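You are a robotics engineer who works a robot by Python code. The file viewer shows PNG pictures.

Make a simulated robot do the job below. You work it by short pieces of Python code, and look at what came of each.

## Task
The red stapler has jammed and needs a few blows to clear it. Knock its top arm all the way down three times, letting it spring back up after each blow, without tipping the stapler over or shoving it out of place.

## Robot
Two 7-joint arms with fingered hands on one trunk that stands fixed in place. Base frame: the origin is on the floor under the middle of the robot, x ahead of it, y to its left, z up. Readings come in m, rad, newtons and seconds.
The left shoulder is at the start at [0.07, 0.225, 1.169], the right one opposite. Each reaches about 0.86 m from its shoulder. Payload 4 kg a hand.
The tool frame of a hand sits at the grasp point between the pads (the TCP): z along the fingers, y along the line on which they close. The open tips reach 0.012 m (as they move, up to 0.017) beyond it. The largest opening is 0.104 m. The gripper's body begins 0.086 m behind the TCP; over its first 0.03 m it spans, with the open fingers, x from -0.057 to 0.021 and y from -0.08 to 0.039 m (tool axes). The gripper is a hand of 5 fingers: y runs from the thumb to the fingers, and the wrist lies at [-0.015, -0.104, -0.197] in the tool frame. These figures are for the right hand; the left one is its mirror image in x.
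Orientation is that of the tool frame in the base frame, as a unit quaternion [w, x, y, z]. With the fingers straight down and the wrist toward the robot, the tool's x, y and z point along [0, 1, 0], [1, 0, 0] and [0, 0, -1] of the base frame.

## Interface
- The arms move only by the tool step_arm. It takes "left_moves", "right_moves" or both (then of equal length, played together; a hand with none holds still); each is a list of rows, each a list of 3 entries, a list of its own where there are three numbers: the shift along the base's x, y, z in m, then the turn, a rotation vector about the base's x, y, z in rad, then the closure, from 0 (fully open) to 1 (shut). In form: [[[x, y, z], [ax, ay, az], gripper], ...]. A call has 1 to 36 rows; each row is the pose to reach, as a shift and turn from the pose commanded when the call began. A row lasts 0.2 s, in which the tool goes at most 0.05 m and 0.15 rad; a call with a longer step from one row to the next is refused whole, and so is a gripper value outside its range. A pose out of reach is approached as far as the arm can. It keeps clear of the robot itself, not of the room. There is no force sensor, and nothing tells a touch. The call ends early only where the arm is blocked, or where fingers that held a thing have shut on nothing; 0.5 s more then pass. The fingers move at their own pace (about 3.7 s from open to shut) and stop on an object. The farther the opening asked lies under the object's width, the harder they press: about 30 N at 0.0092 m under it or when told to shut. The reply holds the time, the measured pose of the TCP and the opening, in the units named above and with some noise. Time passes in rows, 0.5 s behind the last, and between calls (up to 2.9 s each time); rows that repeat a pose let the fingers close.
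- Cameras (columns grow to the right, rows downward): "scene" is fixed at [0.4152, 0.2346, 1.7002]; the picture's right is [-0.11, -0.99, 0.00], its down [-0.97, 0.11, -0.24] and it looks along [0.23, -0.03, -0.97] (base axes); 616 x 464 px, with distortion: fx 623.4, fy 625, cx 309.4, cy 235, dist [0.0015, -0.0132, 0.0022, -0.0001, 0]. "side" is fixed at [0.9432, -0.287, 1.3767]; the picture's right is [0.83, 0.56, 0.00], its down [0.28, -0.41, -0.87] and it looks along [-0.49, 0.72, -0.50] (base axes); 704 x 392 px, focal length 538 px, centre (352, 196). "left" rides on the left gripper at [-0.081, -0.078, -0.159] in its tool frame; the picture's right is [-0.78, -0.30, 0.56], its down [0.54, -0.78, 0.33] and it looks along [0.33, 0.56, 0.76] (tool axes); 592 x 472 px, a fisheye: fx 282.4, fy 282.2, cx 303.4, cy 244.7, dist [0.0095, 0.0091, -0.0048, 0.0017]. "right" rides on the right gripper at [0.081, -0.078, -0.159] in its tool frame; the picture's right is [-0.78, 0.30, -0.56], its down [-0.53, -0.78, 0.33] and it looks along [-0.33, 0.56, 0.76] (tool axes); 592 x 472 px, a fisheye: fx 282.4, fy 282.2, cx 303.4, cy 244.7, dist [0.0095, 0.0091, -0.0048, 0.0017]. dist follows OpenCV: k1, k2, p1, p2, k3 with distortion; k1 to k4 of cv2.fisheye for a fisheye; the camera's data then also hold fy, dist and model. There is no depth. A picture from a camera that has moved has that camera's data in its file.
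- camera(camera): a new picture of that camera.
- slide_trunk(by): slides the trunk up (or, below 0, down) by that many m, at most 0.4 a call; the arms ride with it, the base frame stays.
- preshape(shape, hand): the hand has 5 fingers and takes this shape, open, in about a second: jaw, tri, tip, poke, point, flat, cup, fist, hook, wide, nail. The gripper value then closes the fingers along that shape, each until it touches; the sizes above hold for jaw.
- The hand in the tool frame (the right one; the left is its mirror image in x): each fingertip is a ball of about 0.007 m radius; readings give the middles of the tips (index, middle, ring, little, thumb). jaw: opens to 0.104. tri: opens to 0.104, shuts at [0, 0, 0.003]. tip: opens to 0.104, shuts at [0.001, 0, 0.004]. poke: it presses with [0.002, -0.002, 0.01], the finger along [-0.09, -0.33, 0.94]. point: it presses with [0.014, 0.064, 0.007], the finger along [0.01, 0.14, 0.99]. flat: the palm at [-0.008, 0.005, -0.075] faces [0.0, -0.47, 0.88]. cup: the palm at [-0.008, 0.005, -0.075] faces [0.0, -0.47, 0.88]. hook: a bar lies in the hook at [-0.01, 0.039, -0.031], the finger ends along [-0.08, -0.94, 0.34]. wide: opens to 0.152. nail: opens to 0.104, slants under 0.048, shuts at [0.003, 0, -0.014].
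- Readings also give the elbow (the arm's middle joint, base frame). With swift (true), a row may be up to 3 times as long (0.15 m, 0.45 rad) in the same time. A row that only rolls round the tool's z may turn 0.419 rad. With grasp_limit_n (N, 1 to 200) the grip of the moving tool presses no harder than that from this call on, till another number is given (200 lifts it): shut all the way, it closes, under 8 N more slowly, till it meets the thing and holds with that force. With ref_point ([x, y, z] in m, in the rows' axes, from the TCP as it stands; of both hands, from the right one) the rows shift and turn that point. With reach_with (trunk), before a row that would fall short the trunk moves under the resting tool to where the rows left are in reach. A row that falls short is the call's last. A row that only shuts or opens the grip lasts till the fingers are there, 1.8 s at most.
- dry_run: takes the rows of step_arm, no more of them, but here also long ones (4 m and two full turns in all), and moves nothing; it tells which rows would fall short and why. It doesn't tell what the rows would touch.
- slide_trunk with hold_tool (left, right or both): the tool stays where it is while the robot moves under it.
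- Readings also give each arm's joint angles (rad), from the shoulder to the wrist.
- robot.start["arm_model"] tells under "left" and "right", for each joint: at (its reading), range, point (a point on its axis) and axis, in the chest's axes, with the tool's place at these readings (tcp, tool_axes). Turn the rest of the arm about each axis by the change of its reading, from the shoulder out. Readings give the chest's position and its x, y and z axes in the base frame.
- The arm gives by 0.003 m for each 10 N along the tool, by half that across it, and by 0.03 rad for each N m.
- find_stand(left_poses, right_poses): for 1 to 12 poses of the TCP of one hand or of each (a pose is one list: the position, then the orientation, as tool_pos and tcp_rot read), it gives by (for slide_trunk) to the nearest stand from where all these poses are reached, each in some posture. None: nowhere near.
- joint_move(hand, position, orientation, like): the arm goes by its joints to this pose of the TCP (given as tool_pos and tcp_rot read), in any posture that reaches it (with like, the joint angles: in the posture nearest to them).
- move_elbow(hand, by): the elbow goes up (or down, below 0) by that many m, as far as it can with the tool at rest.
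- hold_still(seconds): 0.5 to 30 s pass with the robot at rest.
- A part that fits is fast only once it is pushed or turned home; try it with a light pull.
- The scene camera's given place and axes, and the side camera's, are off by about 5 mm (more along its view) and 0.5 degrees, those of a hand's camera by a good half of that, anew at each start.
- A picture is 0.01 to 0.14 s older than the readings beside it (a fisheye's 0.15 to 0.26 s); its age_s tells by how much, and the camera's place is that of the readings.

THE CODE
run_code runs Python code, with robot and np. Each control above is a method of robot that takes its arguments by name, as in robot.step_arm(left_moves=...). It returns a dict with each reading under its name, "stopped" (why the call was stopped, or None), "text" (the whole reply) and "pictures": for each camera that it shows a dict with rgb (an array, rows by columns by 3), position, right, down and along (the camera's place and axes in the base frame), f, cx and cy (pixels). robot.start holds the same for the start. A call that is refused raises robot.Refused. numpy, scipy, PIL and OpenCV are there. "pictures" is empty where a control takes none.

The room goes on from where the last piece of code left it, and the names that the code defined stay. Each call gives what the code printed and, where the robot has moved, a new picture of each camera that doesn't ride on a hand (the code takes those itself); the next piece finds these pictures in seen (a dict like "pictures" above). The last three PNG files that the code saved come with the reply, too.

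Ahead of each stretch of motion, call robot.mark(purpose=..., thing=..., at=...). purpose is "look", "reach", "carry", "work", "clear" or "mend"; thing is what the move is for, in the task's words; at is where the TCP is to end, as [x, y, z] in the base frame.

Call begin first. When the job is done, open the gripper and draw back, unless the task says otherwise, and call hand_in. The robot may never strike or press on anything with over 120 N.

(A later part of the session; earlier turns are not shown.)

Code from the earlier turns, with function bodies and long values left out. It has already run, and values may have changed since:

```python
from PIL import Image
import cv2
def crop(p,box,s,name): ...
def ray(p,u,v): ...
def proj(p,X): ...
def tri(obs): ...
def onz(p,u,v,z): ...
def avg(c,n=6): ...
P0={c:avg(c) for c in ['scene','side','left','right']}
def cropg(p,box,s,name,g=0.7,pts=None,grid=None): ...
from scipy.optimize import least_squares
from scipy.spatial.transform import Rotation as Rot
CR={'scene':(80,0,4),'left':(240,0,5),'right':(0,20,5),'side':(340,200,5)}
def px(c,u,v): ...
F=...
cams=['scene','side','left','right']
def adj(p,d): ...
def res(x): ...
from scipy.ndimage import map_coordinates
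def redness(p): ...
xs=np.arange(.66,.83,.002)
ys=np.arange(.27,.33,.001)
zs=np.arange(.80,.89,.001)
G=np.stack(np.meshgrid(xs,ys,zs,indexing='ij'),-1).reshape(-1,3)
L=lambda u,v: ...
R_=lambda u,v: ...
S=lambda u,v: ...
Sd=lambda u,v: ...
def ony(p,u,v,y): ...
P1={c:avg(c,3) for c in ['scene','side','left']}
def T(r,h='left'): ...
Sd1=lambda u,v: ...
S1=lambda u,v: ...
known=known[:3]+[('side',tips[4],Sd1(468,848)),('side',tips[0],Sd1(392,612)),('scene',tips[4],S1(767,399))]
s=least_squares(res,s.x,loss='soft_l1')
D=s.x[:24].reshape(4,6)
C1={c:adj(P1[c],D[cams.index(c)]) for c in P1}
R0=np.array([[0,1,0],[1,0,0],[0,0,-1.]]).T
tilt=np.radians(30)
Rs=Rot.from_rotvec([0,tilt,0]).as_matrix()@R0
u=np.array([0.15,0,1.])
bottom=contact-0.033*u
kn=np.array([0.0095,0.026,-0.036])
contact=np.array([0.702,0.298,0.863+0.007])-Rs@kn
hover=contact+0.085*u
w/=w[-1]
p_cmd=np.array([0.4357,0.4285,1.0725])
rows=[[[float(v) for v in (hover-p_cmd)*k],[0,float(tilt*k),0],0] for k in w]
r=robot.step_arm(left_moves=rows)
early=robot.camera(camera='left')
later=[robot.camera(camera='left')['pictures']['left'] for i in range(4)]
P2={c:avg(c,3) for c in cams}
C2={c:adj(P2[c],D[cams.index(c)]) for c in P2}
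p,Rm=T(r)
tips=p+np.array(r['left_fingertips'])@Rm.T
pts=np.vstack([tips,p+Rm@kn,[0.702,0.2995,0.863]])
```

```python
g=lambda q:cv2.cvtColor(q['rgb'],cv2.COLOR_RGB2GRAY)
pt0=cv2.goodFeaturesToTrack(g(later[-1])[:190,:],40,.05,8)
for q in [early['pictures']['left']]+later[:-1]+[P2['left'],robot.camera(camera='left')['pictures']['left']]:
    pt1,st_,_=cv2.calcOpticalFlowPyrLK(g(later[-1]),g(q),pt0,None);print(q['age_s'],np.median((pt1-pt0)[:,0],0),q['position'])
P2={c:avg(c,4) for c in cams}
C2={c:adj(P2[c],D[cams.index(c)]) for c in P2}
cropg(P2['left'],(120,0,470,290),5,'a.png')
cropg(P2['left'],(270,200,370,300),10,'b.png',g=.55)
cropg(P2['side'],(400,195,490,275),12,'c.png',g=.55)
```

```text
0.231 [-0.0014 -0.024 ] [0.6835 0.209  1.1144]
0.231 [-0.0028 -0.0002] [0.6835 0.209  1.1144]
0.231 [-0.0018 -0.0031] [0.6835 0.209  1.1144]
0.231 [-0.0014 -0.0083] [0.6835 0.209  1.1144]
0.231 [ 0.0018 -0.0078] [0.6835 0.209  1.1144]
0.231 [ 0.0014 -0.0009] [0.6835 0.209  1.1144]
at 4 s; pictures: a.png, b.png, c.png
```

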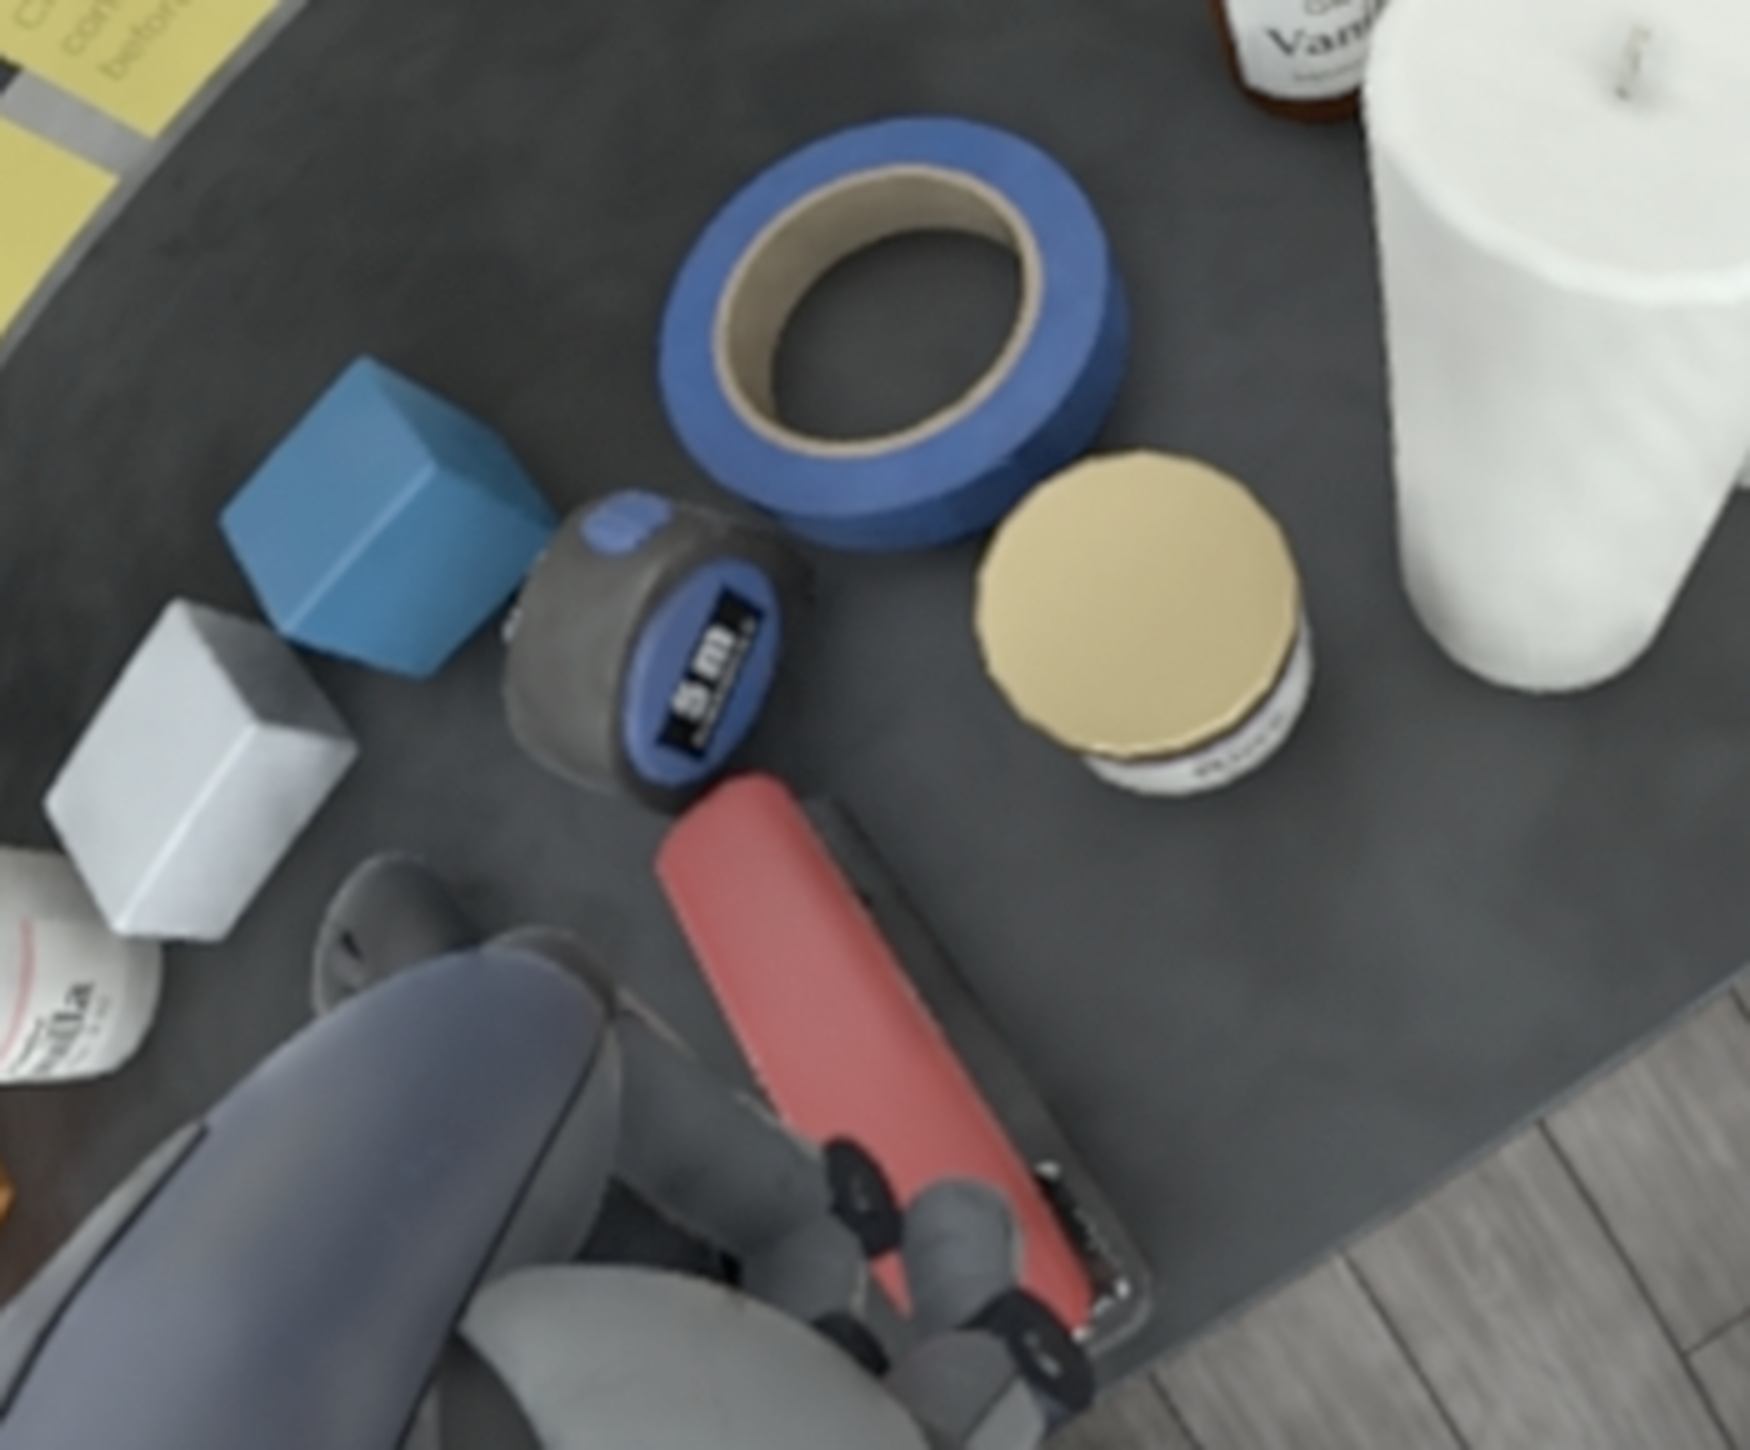

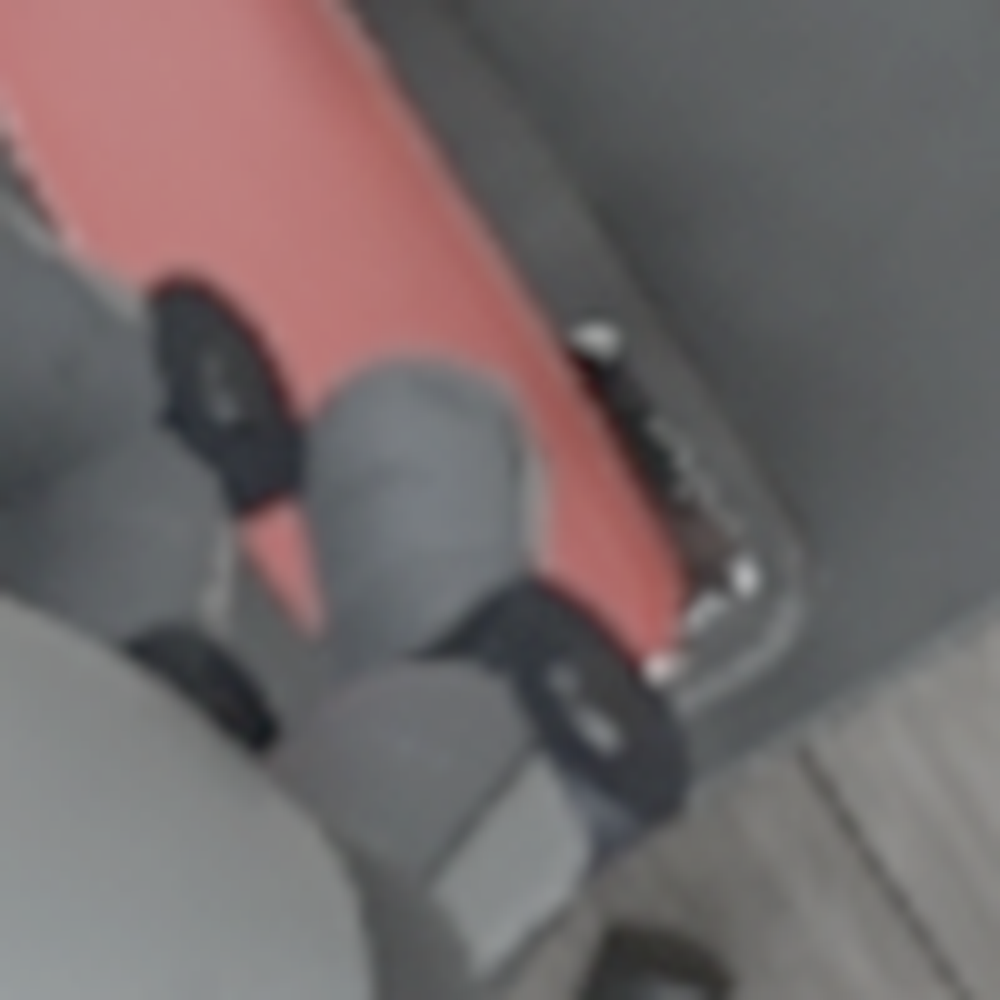

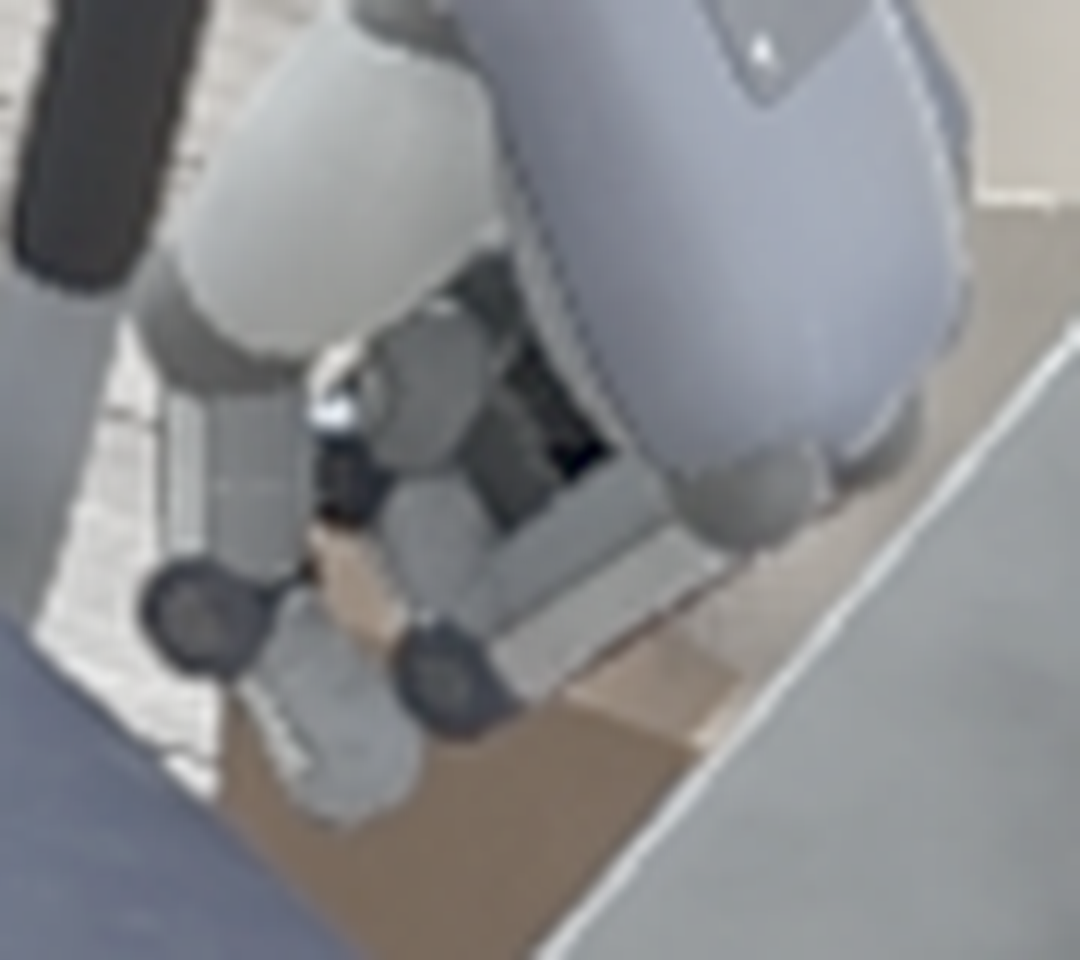

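```python
CR['l2']=(120,0,5);P0['l2']=P2['left']
for n,uv in dict(bFL=(219,520),bFR=(363,353),bNR=(437,461),bNL=(284,634),b_bot=(423,680),wFL=(45,802),wFR=(177,597),w_botL=(217,942),w_botR=(359,747),jar=(1139,598),wick=(1622,93),tape=(878,308),btn=(627,520)).items():F[n]['l2']=uv
cams5=cams+['l2']
L2=lambda u,v:(270+u/10-.5,200+v/10-.5)
Sd2=lambda u,v:(400+u/12-.5,195+v/12-.5)
known=known[:6]+[('l2',tips[4],L2(420,480)),('side',tips[4],Sd2(348,755)),('side',tips[0],Sd2(428,372)),('right',tips[4],(530/6-.5,60+545/6-.5))]
def res5(x):
    r=[];C={}
    for i,c in enumerate(cams5):
        d=x[6*i:6*i+6];C[c]=adj(P0[c],d);k=1 if i<2 else .6
        r+=list(d[:3]/(.004*k))+list(d[3:]/(.006*k))
    d1=x[12:18];d2=x[24:30]
    r+=list((R0.T@d1[:3]-Rs.T@d2[:3])/.001)+list((R0.T@d1[3:]-Rs.T@d2[3:])/.002)
    X=x[30:].reshape(-1,3)
    for Xi,f in zip(X,F.values()):
        for c,uv in f.items(): r+=list((proj(C[c],Xi)[0]-px(c,*uv))/.5)
    for c,Xk,uv in known: r+=list((proj(C[c],np.array(Xk))[0]-uv)/(2. if c=='l2' else 1.))
    return np.array(r)
s5=least_squares(res5,np.r_[s.x[:24],np.zeros(6),s.x[24:]],loss='soft_l1')
D5=s5.x[:30].reshape(5,6);print(D5,np.sqrt(np.mean(s5.fun[36:]**2)),s5.fun[-20:])
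C={c:adj(P0[c],D5[i]) for i,c in enumerate(cams5)}
for n,b in zip(F,s5.x[30:].reshape(-1,3)):
    if 'bot' in n:print(n,b)
for n,a,b in [('iPIP',(445,682),(222,385)),('thIP',(198,618),(592,710)),('iDIP',(345,483),(210,690))]:
    X,e=tri([(C['side'],*Sd2(*a)),(C['l2'],*L2(*b))]);print(n,X,Rm.T@(X-p),e)
print('base front top',tri([L(720,808),R_(240,960),S(340,833)])[0])
print('anvil front',tri([L(703,768),R_(262,900),S(338,795)])[0])
print('mag bright',tri([L(630,645),R_(245,795),S(318,752)])[0])
print('mag bottom',tri([L(645,685),R_(243,822)])[0])
ok=np.ones(len(G),bool)
for c in cams:
    uv=proj(C[c],G);rr=redness(C[c]);v=map_coordinates(rr,[uv[:,1],uv[:,0]],order=1)
    ok&=v>0.4*np.percentile(v,90)
O=ok.reshape(len(xs),len(ys),len(zs))
for i in range(0,35,3):
    if O[i].any():
        jj,kk=np.nonzero(O[i]);yc=(ys[jj].min()+ys[jj].max())/2;j=np.argmin(abs(ys-yc))
        print(round(xs[i],3),ys[jj].min().round(3),ys[jj].max().round(3),[float(zs[O[i,j+d]].max().round(3)) if O[i,j+d].any() else None for d in(0,8,10,13)])
```

```text
[[ 0.0004 -0.0009  0.0028  0.0027 -0.0039  0.0046]
 [-0.0027  0.0016  0.0025  0.0104 -0.0026 -0.0058]
 [ 0.0007  0.0034 -0.0017  0.0025  0.0028  0.001 ]
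 [ 0.0024 -0.0018 -0.0013 -0.0043 -0.004  -0.0017]
 [-0.0001  0.0029 -0.0016  0.0016  0.0026 -0.0009]] 0.5911570085948725 [ 0.7451  0.4691  0.3848 -0.0653 -1.7361  0.0318 -0.2105  0.3586  0.8365
 -0.2317  0.3388 -0.0015 -0.8103  0.2398  0.5539  0.2833  1.1877 -0.4801
 -0.3755  1.2037]
b_bot [0.9247 0.3591 0.8042]
w_botL [0.9143 0.4656 0.8062]
w_botR [0.9246 0.3884 0.8044]
iPIP [0.7071 0.2708 0.9593] [-0.0184  0.019  -0.0361] [array([ 0.1, -0. ]), array([0.3, 0.1])]
thIP [0.68   0.2618 0.9623] [-0.0276 -0.006  -0.0252] [array([-0.3,  0. ]), array([-0.6, -0.2])]
iDIP [0.6915 0.2733 0.9787] [-0.016  -0.0041 -0.0452] [array([0., 0.]), array([0., 0.])]
base front top [0.6697 0.3002 0.8084]
anvil front [0.6759 0.2998 0.8136]
mag bright [0.6775 0.3    0.8431]
mag bottom [0.6765 0.3006 0.8353]
0.678 0.29 0.312 [0.857, 0.853, 0.851, None]
0.684 0.284 0.316 [0.862, 0.859, 0.858, 0.856]
0.69 0.283 0.317 [0.867, 0.861, 0.86, 0.857]
0.696 0.282 0.317 [0.87, 0.863, 0.862, 0.859]
0.702 0.282 0.318 [0.87, 0.863, 0.862, 0.859]
0.708 0.282 0.318 [0.871, 0.864, 0.863, 0.86]
0.714 0.282 0.318 [0.871, 0.864, 0.863, 0.86]
0.72 0.282 0.318 [0.872, 0.865, 0.863, 0.86]
0.726 0.282 0.318 [0.871, 0.864, 0.863, 0.86]
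at 4 s; pictures: none, as the robot has not moved
```

```python
blow=np.array([-0.014,-0.0015,-0.121])
fl=lambda v:[float(x) for x in v]
row=lambda v:[fl(v),[0,0,0],0]
robot.mark(purpose='work',thing="red stapler's top arm",at=fl(hover+blow))
r1=robot.step_arm(left_moves=[row(blow*0.34),row(blow)],swift=True)
B1={c:robot.camera(camera=c)['pictures'][c] for c in ['side','right']}
up=-blow if r1['stopped'] is None else hover-np.array(r1['left_tool_pos'])
robot.mark(purpose='work',thing="red stapler's top arm",at=fl(hover))
r2=robot.step_arm(left_moves=[row(up*0.33),row(up*0.72),row(up)])
print(r1['stopped'],r1['text']);print(r2['stopped'],r2['text'])
A1={c:robot.camera(camera=c)['pictures'][c] for c in ['side','right','left']}
Image.fromarray(np.hstack([cropg(q['side'],(400,260,530,375),5,None) for q in (P2,B1,A1)])).save('a.png')
Image.fromarray(np.hstack([cropg(q['right'],(40,115,145,220),6,None,g=.55) for q in (P2,B1,A1)])).save('b.png')
Image.fromarray(np.hstack([cropg(q['left'],(220,120,390,300),4,None) for q in (P2,A1)])).save('c.png')
```

```text
None time: 4.8
left_tool_pos: [0.6599, 0.2831, 0.8293]
left_tcp_rot: [-0.173, 0.687, 0.685, -0.168]
left_opening: 0.0001
left_shape: fist
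left_fingertips: [[-0.0046, -0.0052, -0.0577], [0.0084, -0.009, -0.0615], [0.0251, -0.0102, -0.0637], [0.0374, -0.0101, -0.067], [-0.0198, 0.0175, -0.0194]]
left_joint angles: [1.107, 0.365, -0.728, 0.731, 0.771, -1.484, 0.148]
left_elbow: [0.3545, 0.3292, 1.0419]
right_tool_pos: [0.6055, 0.0095, 1.1102]
right_tcp_rot: [0.0, 0.707, 0.707, 0.002]
right_opening: 0.1036
right_shape: jaw
right_fingertips: [[0.0056, 0.0583, 0.0032], [-0.011, 0.0591, 0.0034], [-0.0276, 0.0587, 0.0001], [-0.0428, 0.0568, -0.0188], [-0.0003, -0.0591, 0.0024]]
right_joint angles: [1.44, 0.106, -0.942, 1.445, 0.7, -1.843, 0.951]
right_elbow: [0.4033, -0.2448, 1.1369]
left joints allow a turn about the tool's z of: [0.349, -0.873]
trunk travel left (down, up): [-0.664, 0.276]
chest position: [-0.0036, -0.0017, 1.1697]
chest axes: [[1.0, 0.0002, 0.0041], [-0.0002, 1.0, 0.0016], [-0.0041, -0.0016, 1.0]]
None time: 5.9
left_tool_pos: [0.6732, 0.2895, 0.9376]
left_tcp_rot: [-0.184, 0.684, 0.682, -0.183]
left_opening: 0.0001
left_shape: fist
left_fingertips: [[-0.0046, -0.0052, -0.0577], [0.0099, -0.0064, -0.0565], [0.0251, -0.0102, -0.0637], [0.0374, -0.0101, -0.067], [-0.0198, 0.0175, -0.0194]]
left_joint angles: [1.302, 0.354, -0.7, 0.688, 0.778, -1.689, 0.115]
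left_elbow: [0.3771, 0.3252, 1.0989]
right_tool_pos: [0.6109, 0.0114, 1.1075]
right_tcp_rot: [0.0, 0.707, 0.707, 0.0]
right_opening: 0.1036
right_shape: jaw
right_fingertips: [[0.0056, 0.0583, 0.0032], [-0.011, 0.0591, 0.0034], [-0.0276, 0.0587, 0.0001], [-0.0428, 0.0568, -0.0188], [-0.0003, -0.0591, 0.0024]]
right_joint angles: [1.442, 0.105, -0.941, 1.443, 0.702, -1.843, 0.951]
right_elbow: [0.4033, -0.2448, 1.1369]
left joints allow a turn about the tool's z of: [0.349, -0.873]
trunk travel left (down, up): [-0.664, 0.276]
chest position: [0.001, 0.001, 1.1688]
chest axes: [[1.0, -0.0001, -0.0005], [0.0001, 1.0, -0.0003], [0.0005, 0.0003, 1.0]]
at 6 s; pictures: scene, side, a.png, b.png, c.png
```

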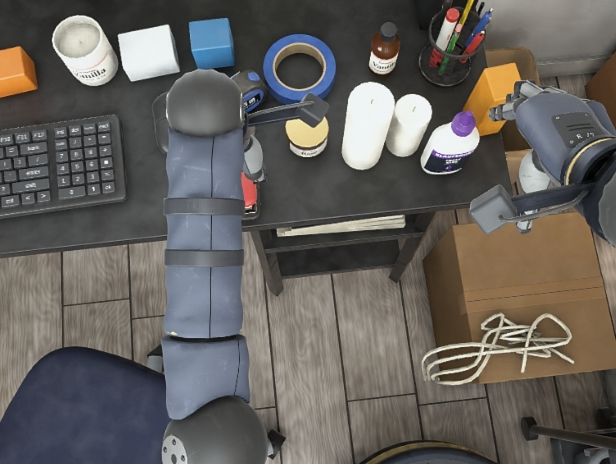

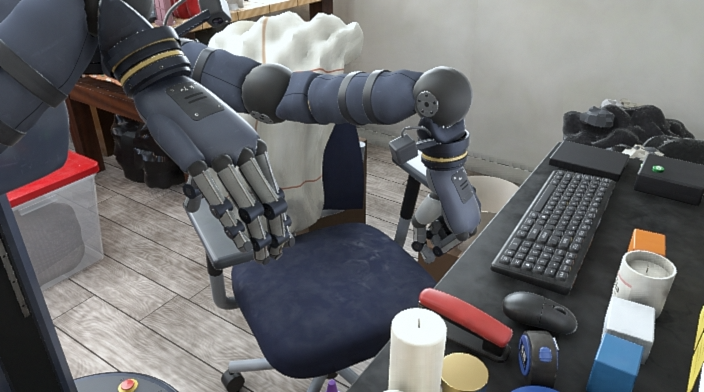

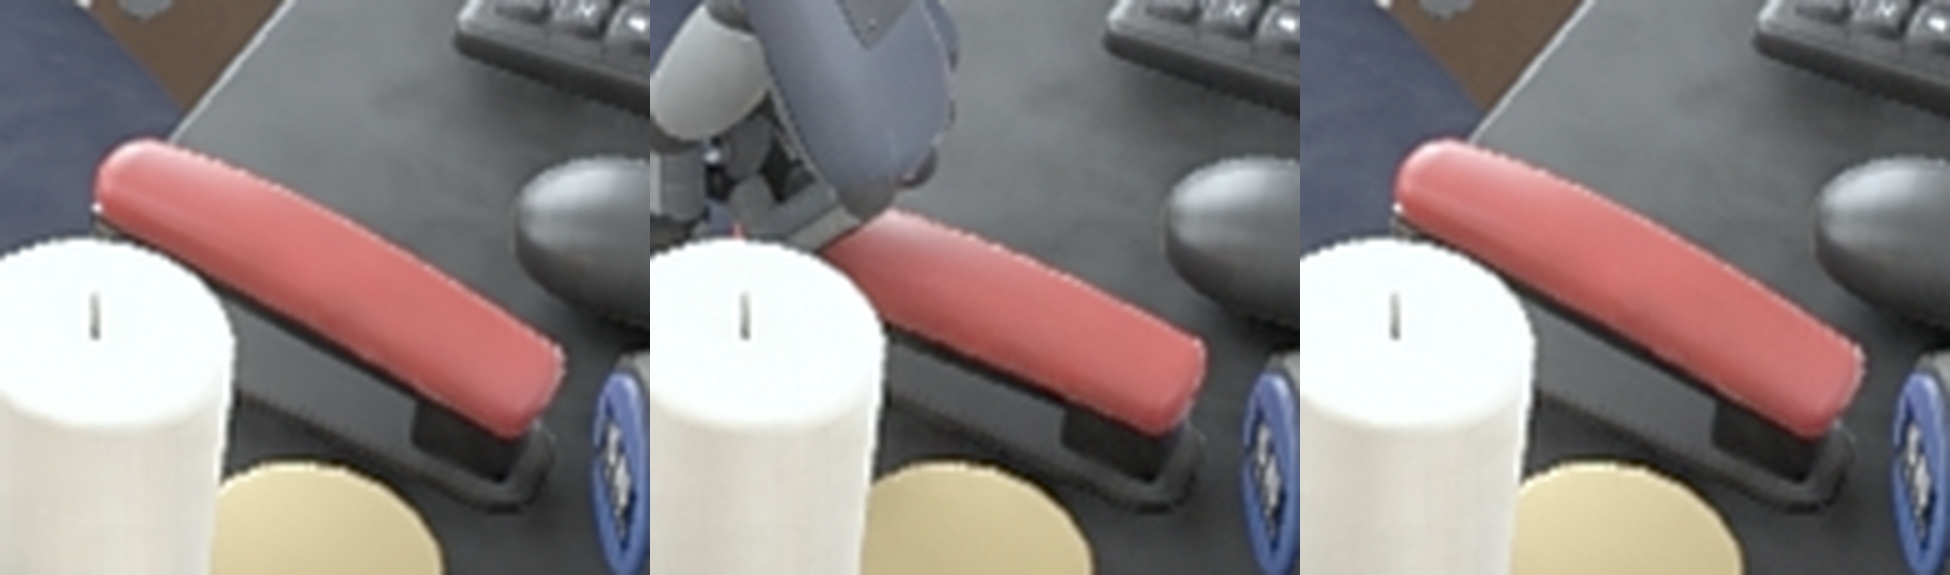

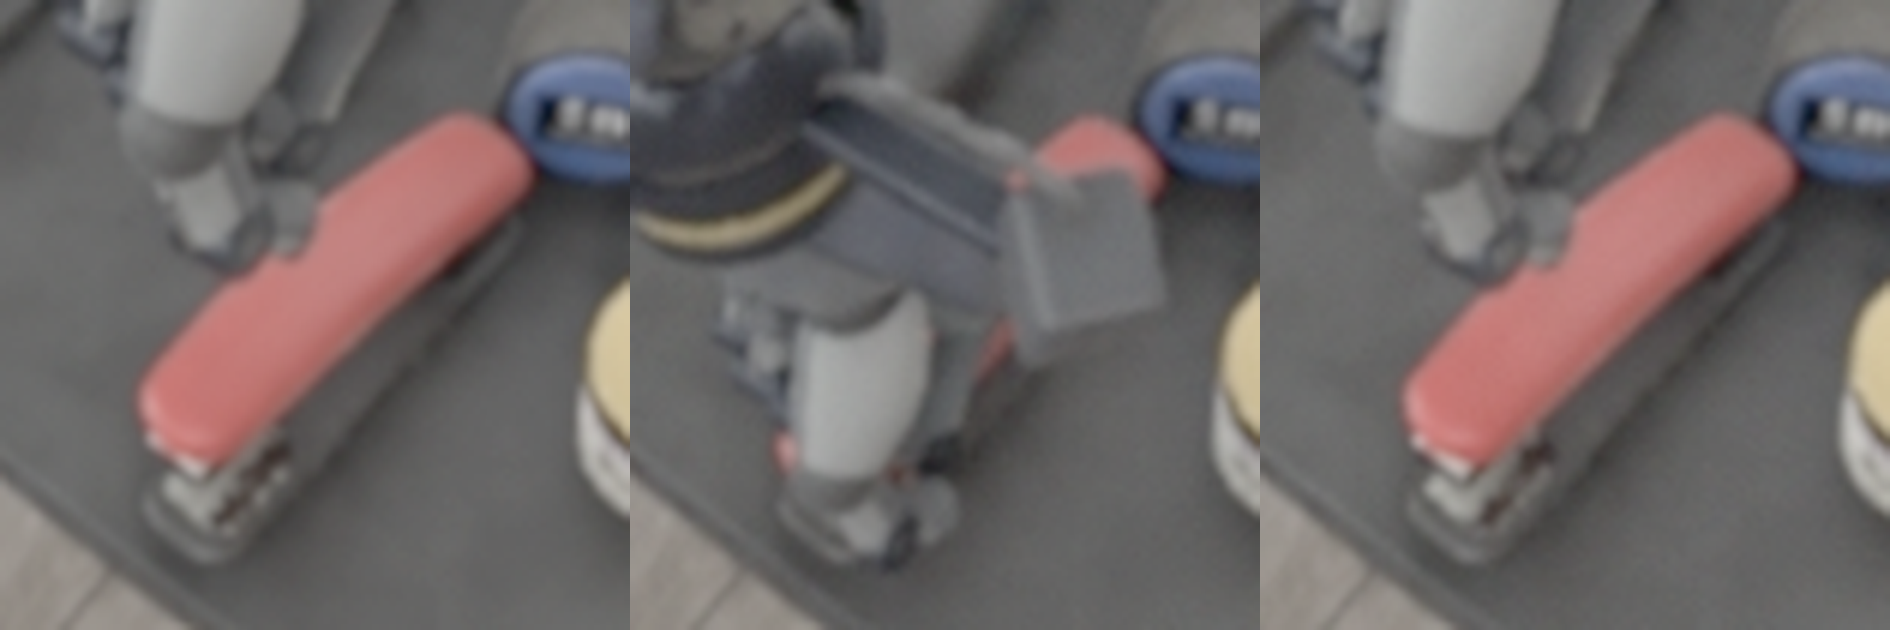

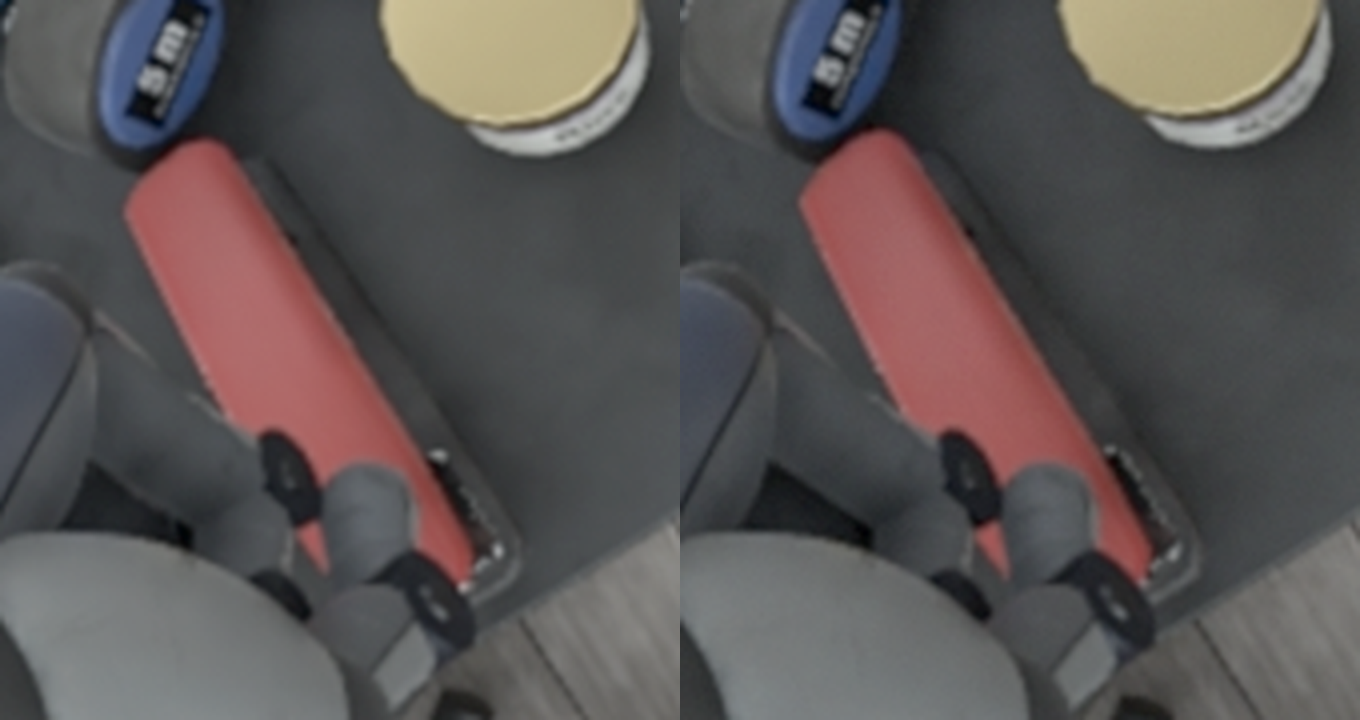

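```python
def lower_edge(pic,us):
    rr=redness(pic);out=[]
    for uu in us:
        col=rr[285:356,uu];k=np.where(col>35)[0].max()
        vv=285+k+(col[k]-35)/(col[k]-col[k+1]) if k+1<len(col) else np.nan
        out.append(ony(C['side'],uu,vv,0.284))
    out=np.array(out);out=out[~np.isnan(out[:,0])]
    return np.polyfit(out[:,0],out[:,2],1)
us=range(452,494)
E={n:lower_edge(q['side'],us) for n,q in [('before',P2),('down',B1),('after',A1)]}
for n,e in E.items():print(n,np.degrees(np.arctan(-e[0])),'z at nose',np.polyval(e,.677),'z at .80',np.polyval(e,.80))
print('hinge x',(E['down'][1]-E['before'][1])/(E['before'][0]-E['down'][0]))
Image.fromarray(np.vstack([cropg(q['side'],(435,295,520,368),10,None,g=.45) for q in (P2,B1)])).save('a.png')
```

```text
before 9.110453992284205 z at nose 0.8527044099562786 z at .80 0.8329799833527296
down 0.4174163917139444 z at nose 0.8334389802098553 z at .80 0.8325428736384183
after 8.9762822523996 z at nose 0.8525352515845089 z at .80 0.8331061554633961
hinge x 0.8028555120567634
at 6 s; pictures: a.png
```

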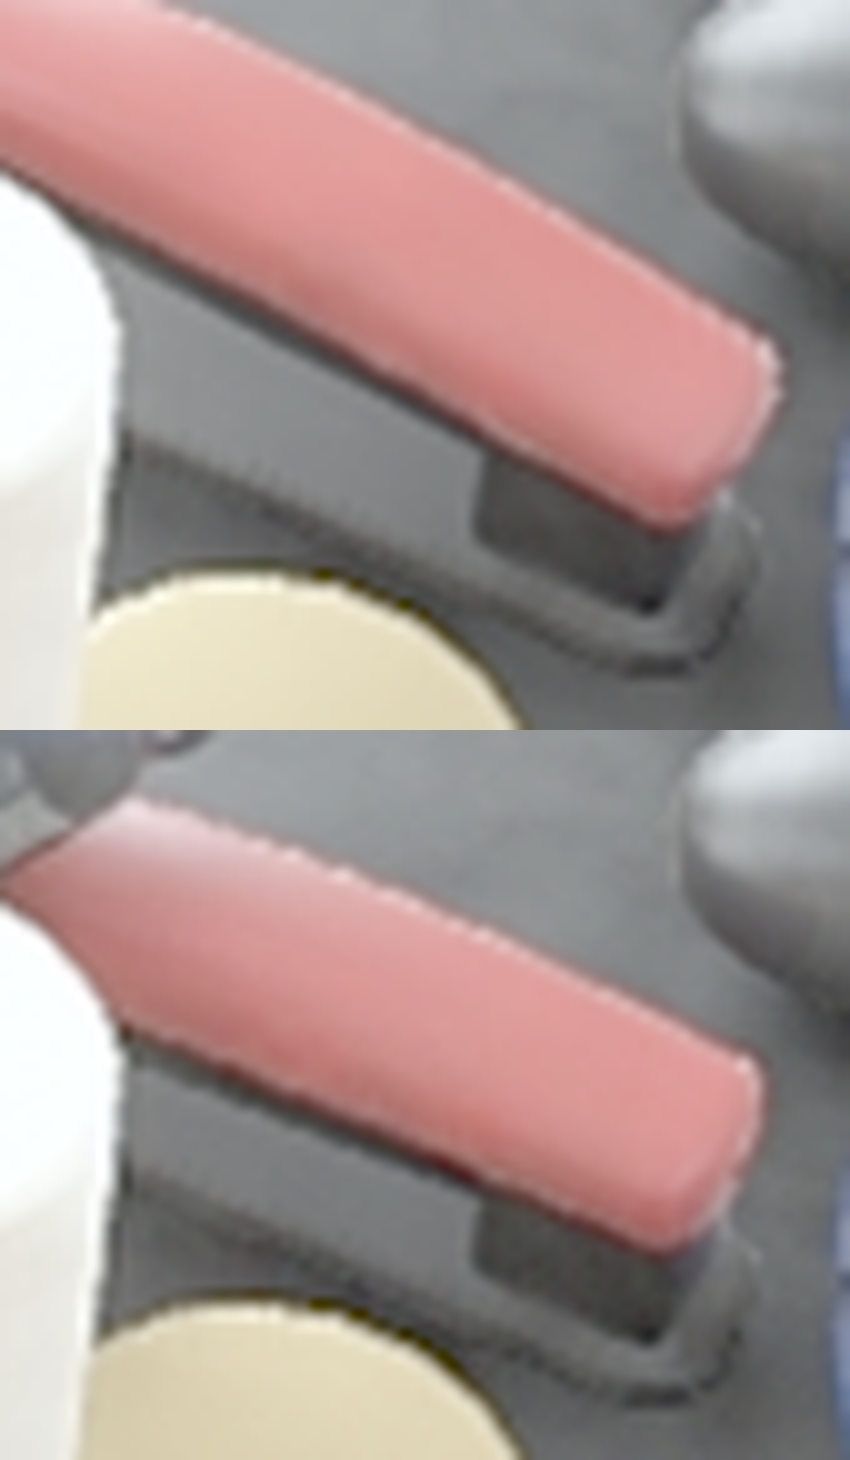

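```python
blow=np.array([-0.014,0.0005,-0.124])
robot.mark(purpose='work',thing="red stapler's top arm",at=fl(hover+blow))
r3=robot.step_arm(left_moves=[row(blow*0.355),row(blow)],swift=True)
B2={c:robot.camera(camera=c)['pictures'][c] for c in ['side','left']}
up=-blow if r3['stopped'] is None else hover-np.array(r3['left_tool_pos'])
robot.mark(purpose='work',thing="red stapler's top arm",at=fl(hover))
r4=robot.step_arm(left_moves=[row(up*0.33),row(up*0.72),row(up)])
for q in (r3,r4):print(q['stopped'],q['time'],q['left_tool_pos'],q['left_tcp_rot'],q['left_fingertips'],q['chest position'])
A2={c:robot.camera(camera=c)['pictures'][c] for c in ['side','right','left']}
for n,q in [('before',P2),('down1',B1),('down2',B2),('after',A2)]:
    e=lower_edge(q['side'],us);print(n,np.degrees(np.arctan(-e[0])),'z at nose',np.polyval(e,.677),np.polyval(e,.74),'z at .80',np.polyval(e,.80))
Image.fromarray(np.hstack([cropg(q['side'],(400,260,530,375),5,None) for q in (B1,B2,A2)])).save('a.png')
Image.fromarray(np.hstack([cropg(q['left'],(180,80,400,330),4,None,g=.55) for q in (B2,A2)])).save('c.png')
```

```text
None 6.8 [0.6637, 0.2875, 0.8292] [-0.174, 0.688, 0.685, -0.168] [[-0.0046, -0.0052, -0.0577], [0.0091, -0.0091, -0.0623], [0.0251, -0.0102, -0.0637], [0.0374, -0.0101, -0.067], [-0.0198, 0.0175, -0.0194]] [-0.0047, -0.0026, 1.1705]
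None 7.9 [0.6745, 0.289, 0.9384] [-0.184, 0.684, 0.682, -0.184] [[-0.0046, -0.0052, -0.0577], [0.0101, -0.0067, -0.0575], [0.0251, -0.0102, -0.0637], [0.0374, -0.0101, -0.067], [-0.0198, 0.0175, -0.0194]] [0.0003, -0.0001, 1.1696]
before 9.110453992284205 z at nose 0.8527044099562786 0.842601654866656 z at .80 0.8329799833527296
down1 0.4174163917139444 z at nose 0.8334389802098553 0.8329799987952168 z at .80 0.8325428736384183
down2 0.4854591953939387 z at nose 0.8336050217153255 0.8330712186768146 z at .80 0.8325628348306137
after 8.90336396391554 z at nose 0.8523920341611197 0.842522707826832 z at .80 0.8331233494132246
at 8 s; pictures: scene, side, a.png, c.png
```

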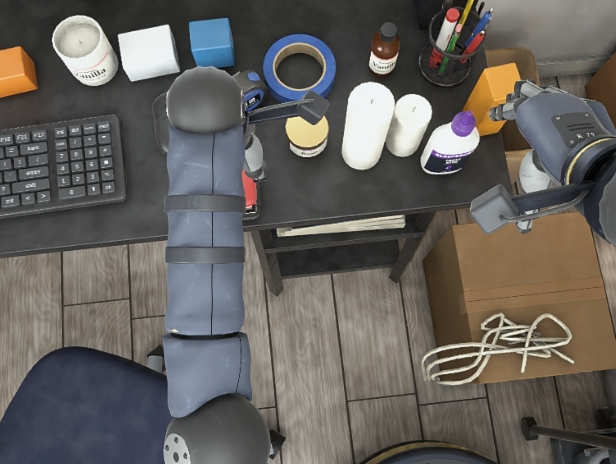

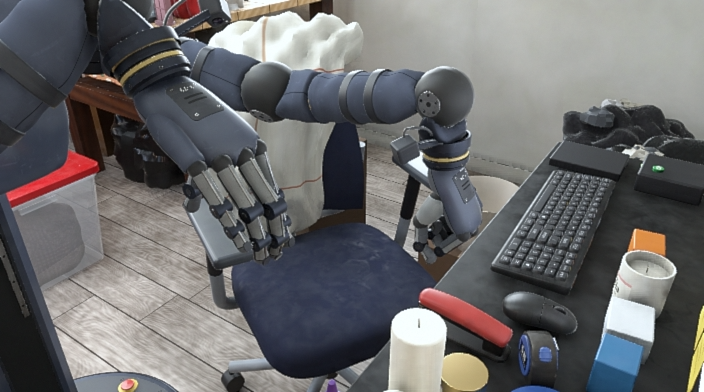

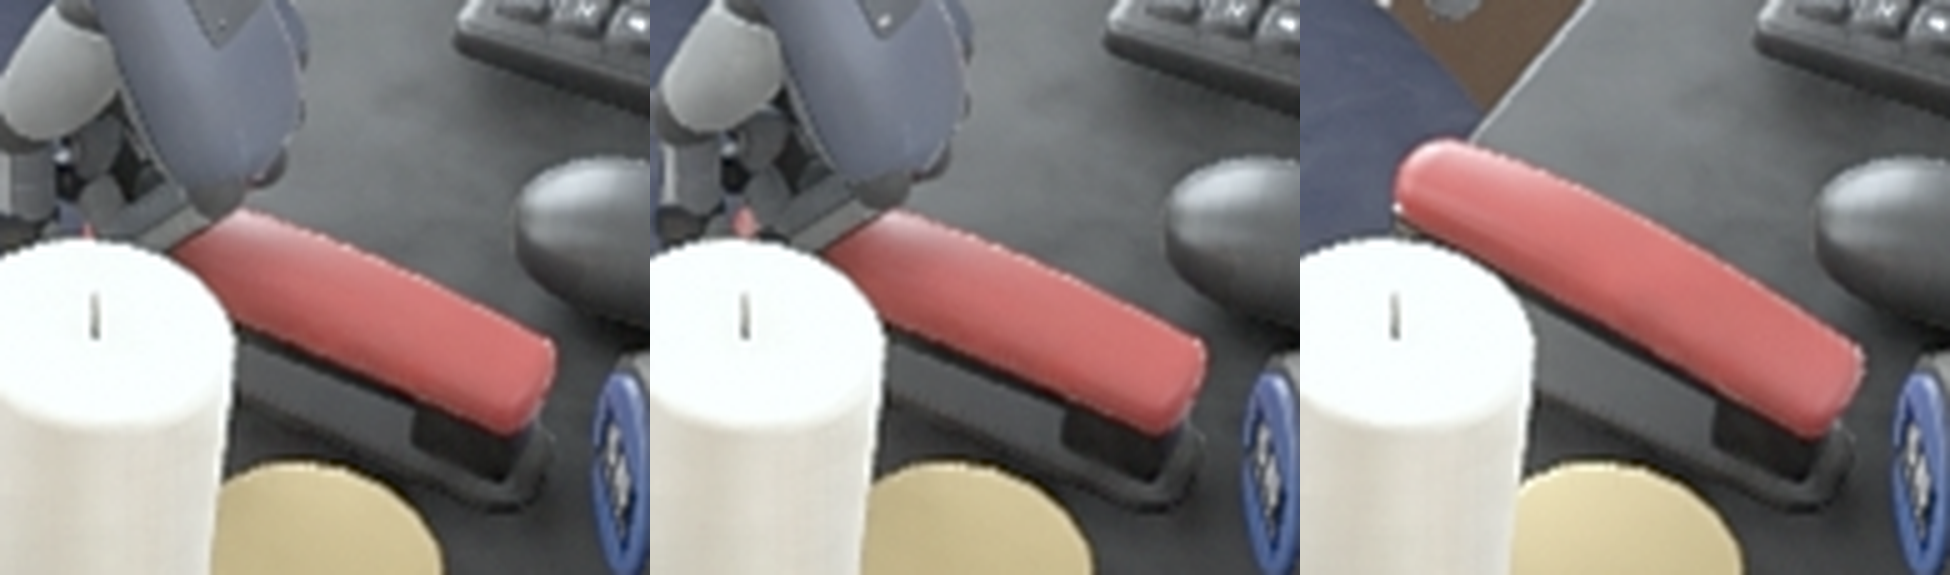

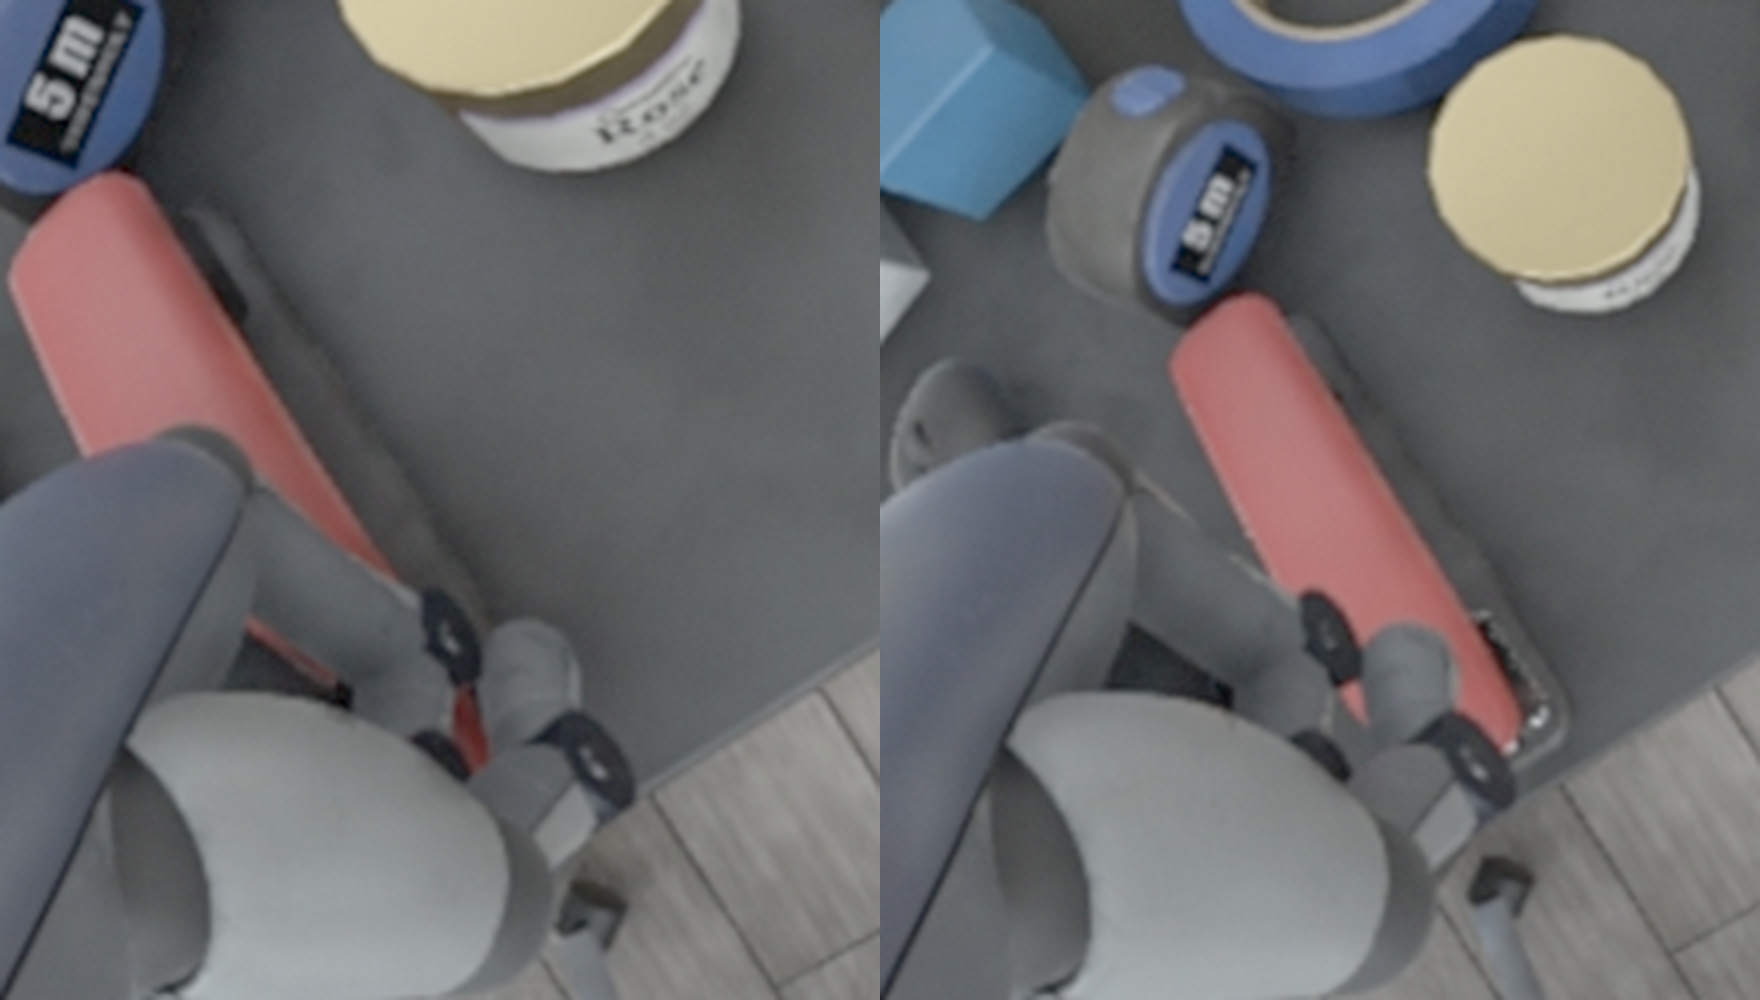

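```python
blow=np.array([-0.014,0.0005,-0.123])
robot.mark(purpose='work',thing="red stapler's top arm",at=fl(hover+blow))
r5=robot.step_arm(left_moves=[row(blow*0.35),row(blow)],swift=True)
B3={c:robot.camera(camera=c)['pictures'][c] for c in ['side']}
path=np.array([[0.004,0,0.04],[0.002,0.002,0.086],[-0.016,0.008,0.128],[-0.05,0.02,0.158],[-0.085,0.033,0.175],[-0.105,0.04,0.18]])
robot.mark(purpose='clear',thing='red stapler',at=fl(hover+blow+path[-1]))
r6=robot.step_arm(left_moves=[row(v) for v in path])
for q in (r5,r6):print(q['stopped'],q['time'],q['left_tool_pos'],q['left_tcp_rot'])
A3={c:robot.camera(camera=c)['pictures'][c] for c in ['side','scene']}
for n,q in [('before',P2),('down1',B1),('down2',B2),('down3',B3),('after',A3)]:
    e=lower_edge(q['side'],us);print(n,np.degrees(np.arctan(-e[0])),'z at nose',np.polyval(e,.677))
Image.fromarray(np.hstack([cropg(q['side'],(400,260,530,375),5,None) for q in (P0,B3,A3)])).save('a.png')
Image.fromarray(np.hstack([cropg(q['scene'],(140,50,350,240),4,None) for q in (P0,A3)])).save('b.png')
```

```text
None 8.8 [0.6637, 0.2869, 0.8301] [-0.176, 0.686, 0.685, -0.172]
None 10.5 [0.5557, 0.3283, 0.9943] [-0.183, 0.684, 0.683, -0.182]
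before 9.110453992284205 z at nose 0.8527044099562786
down1 0.4174163917139444 z at nose 0.8334389802098553
down2 0.4854591953939387 z at nose 0.8336050217153255
down3 0.252578169912367 z at nose 0.8331622927723693
after 9.594717983058162 z at nose 0.8537675627782016
at 10 s; pictures: scene, side, a.png, b.png
```

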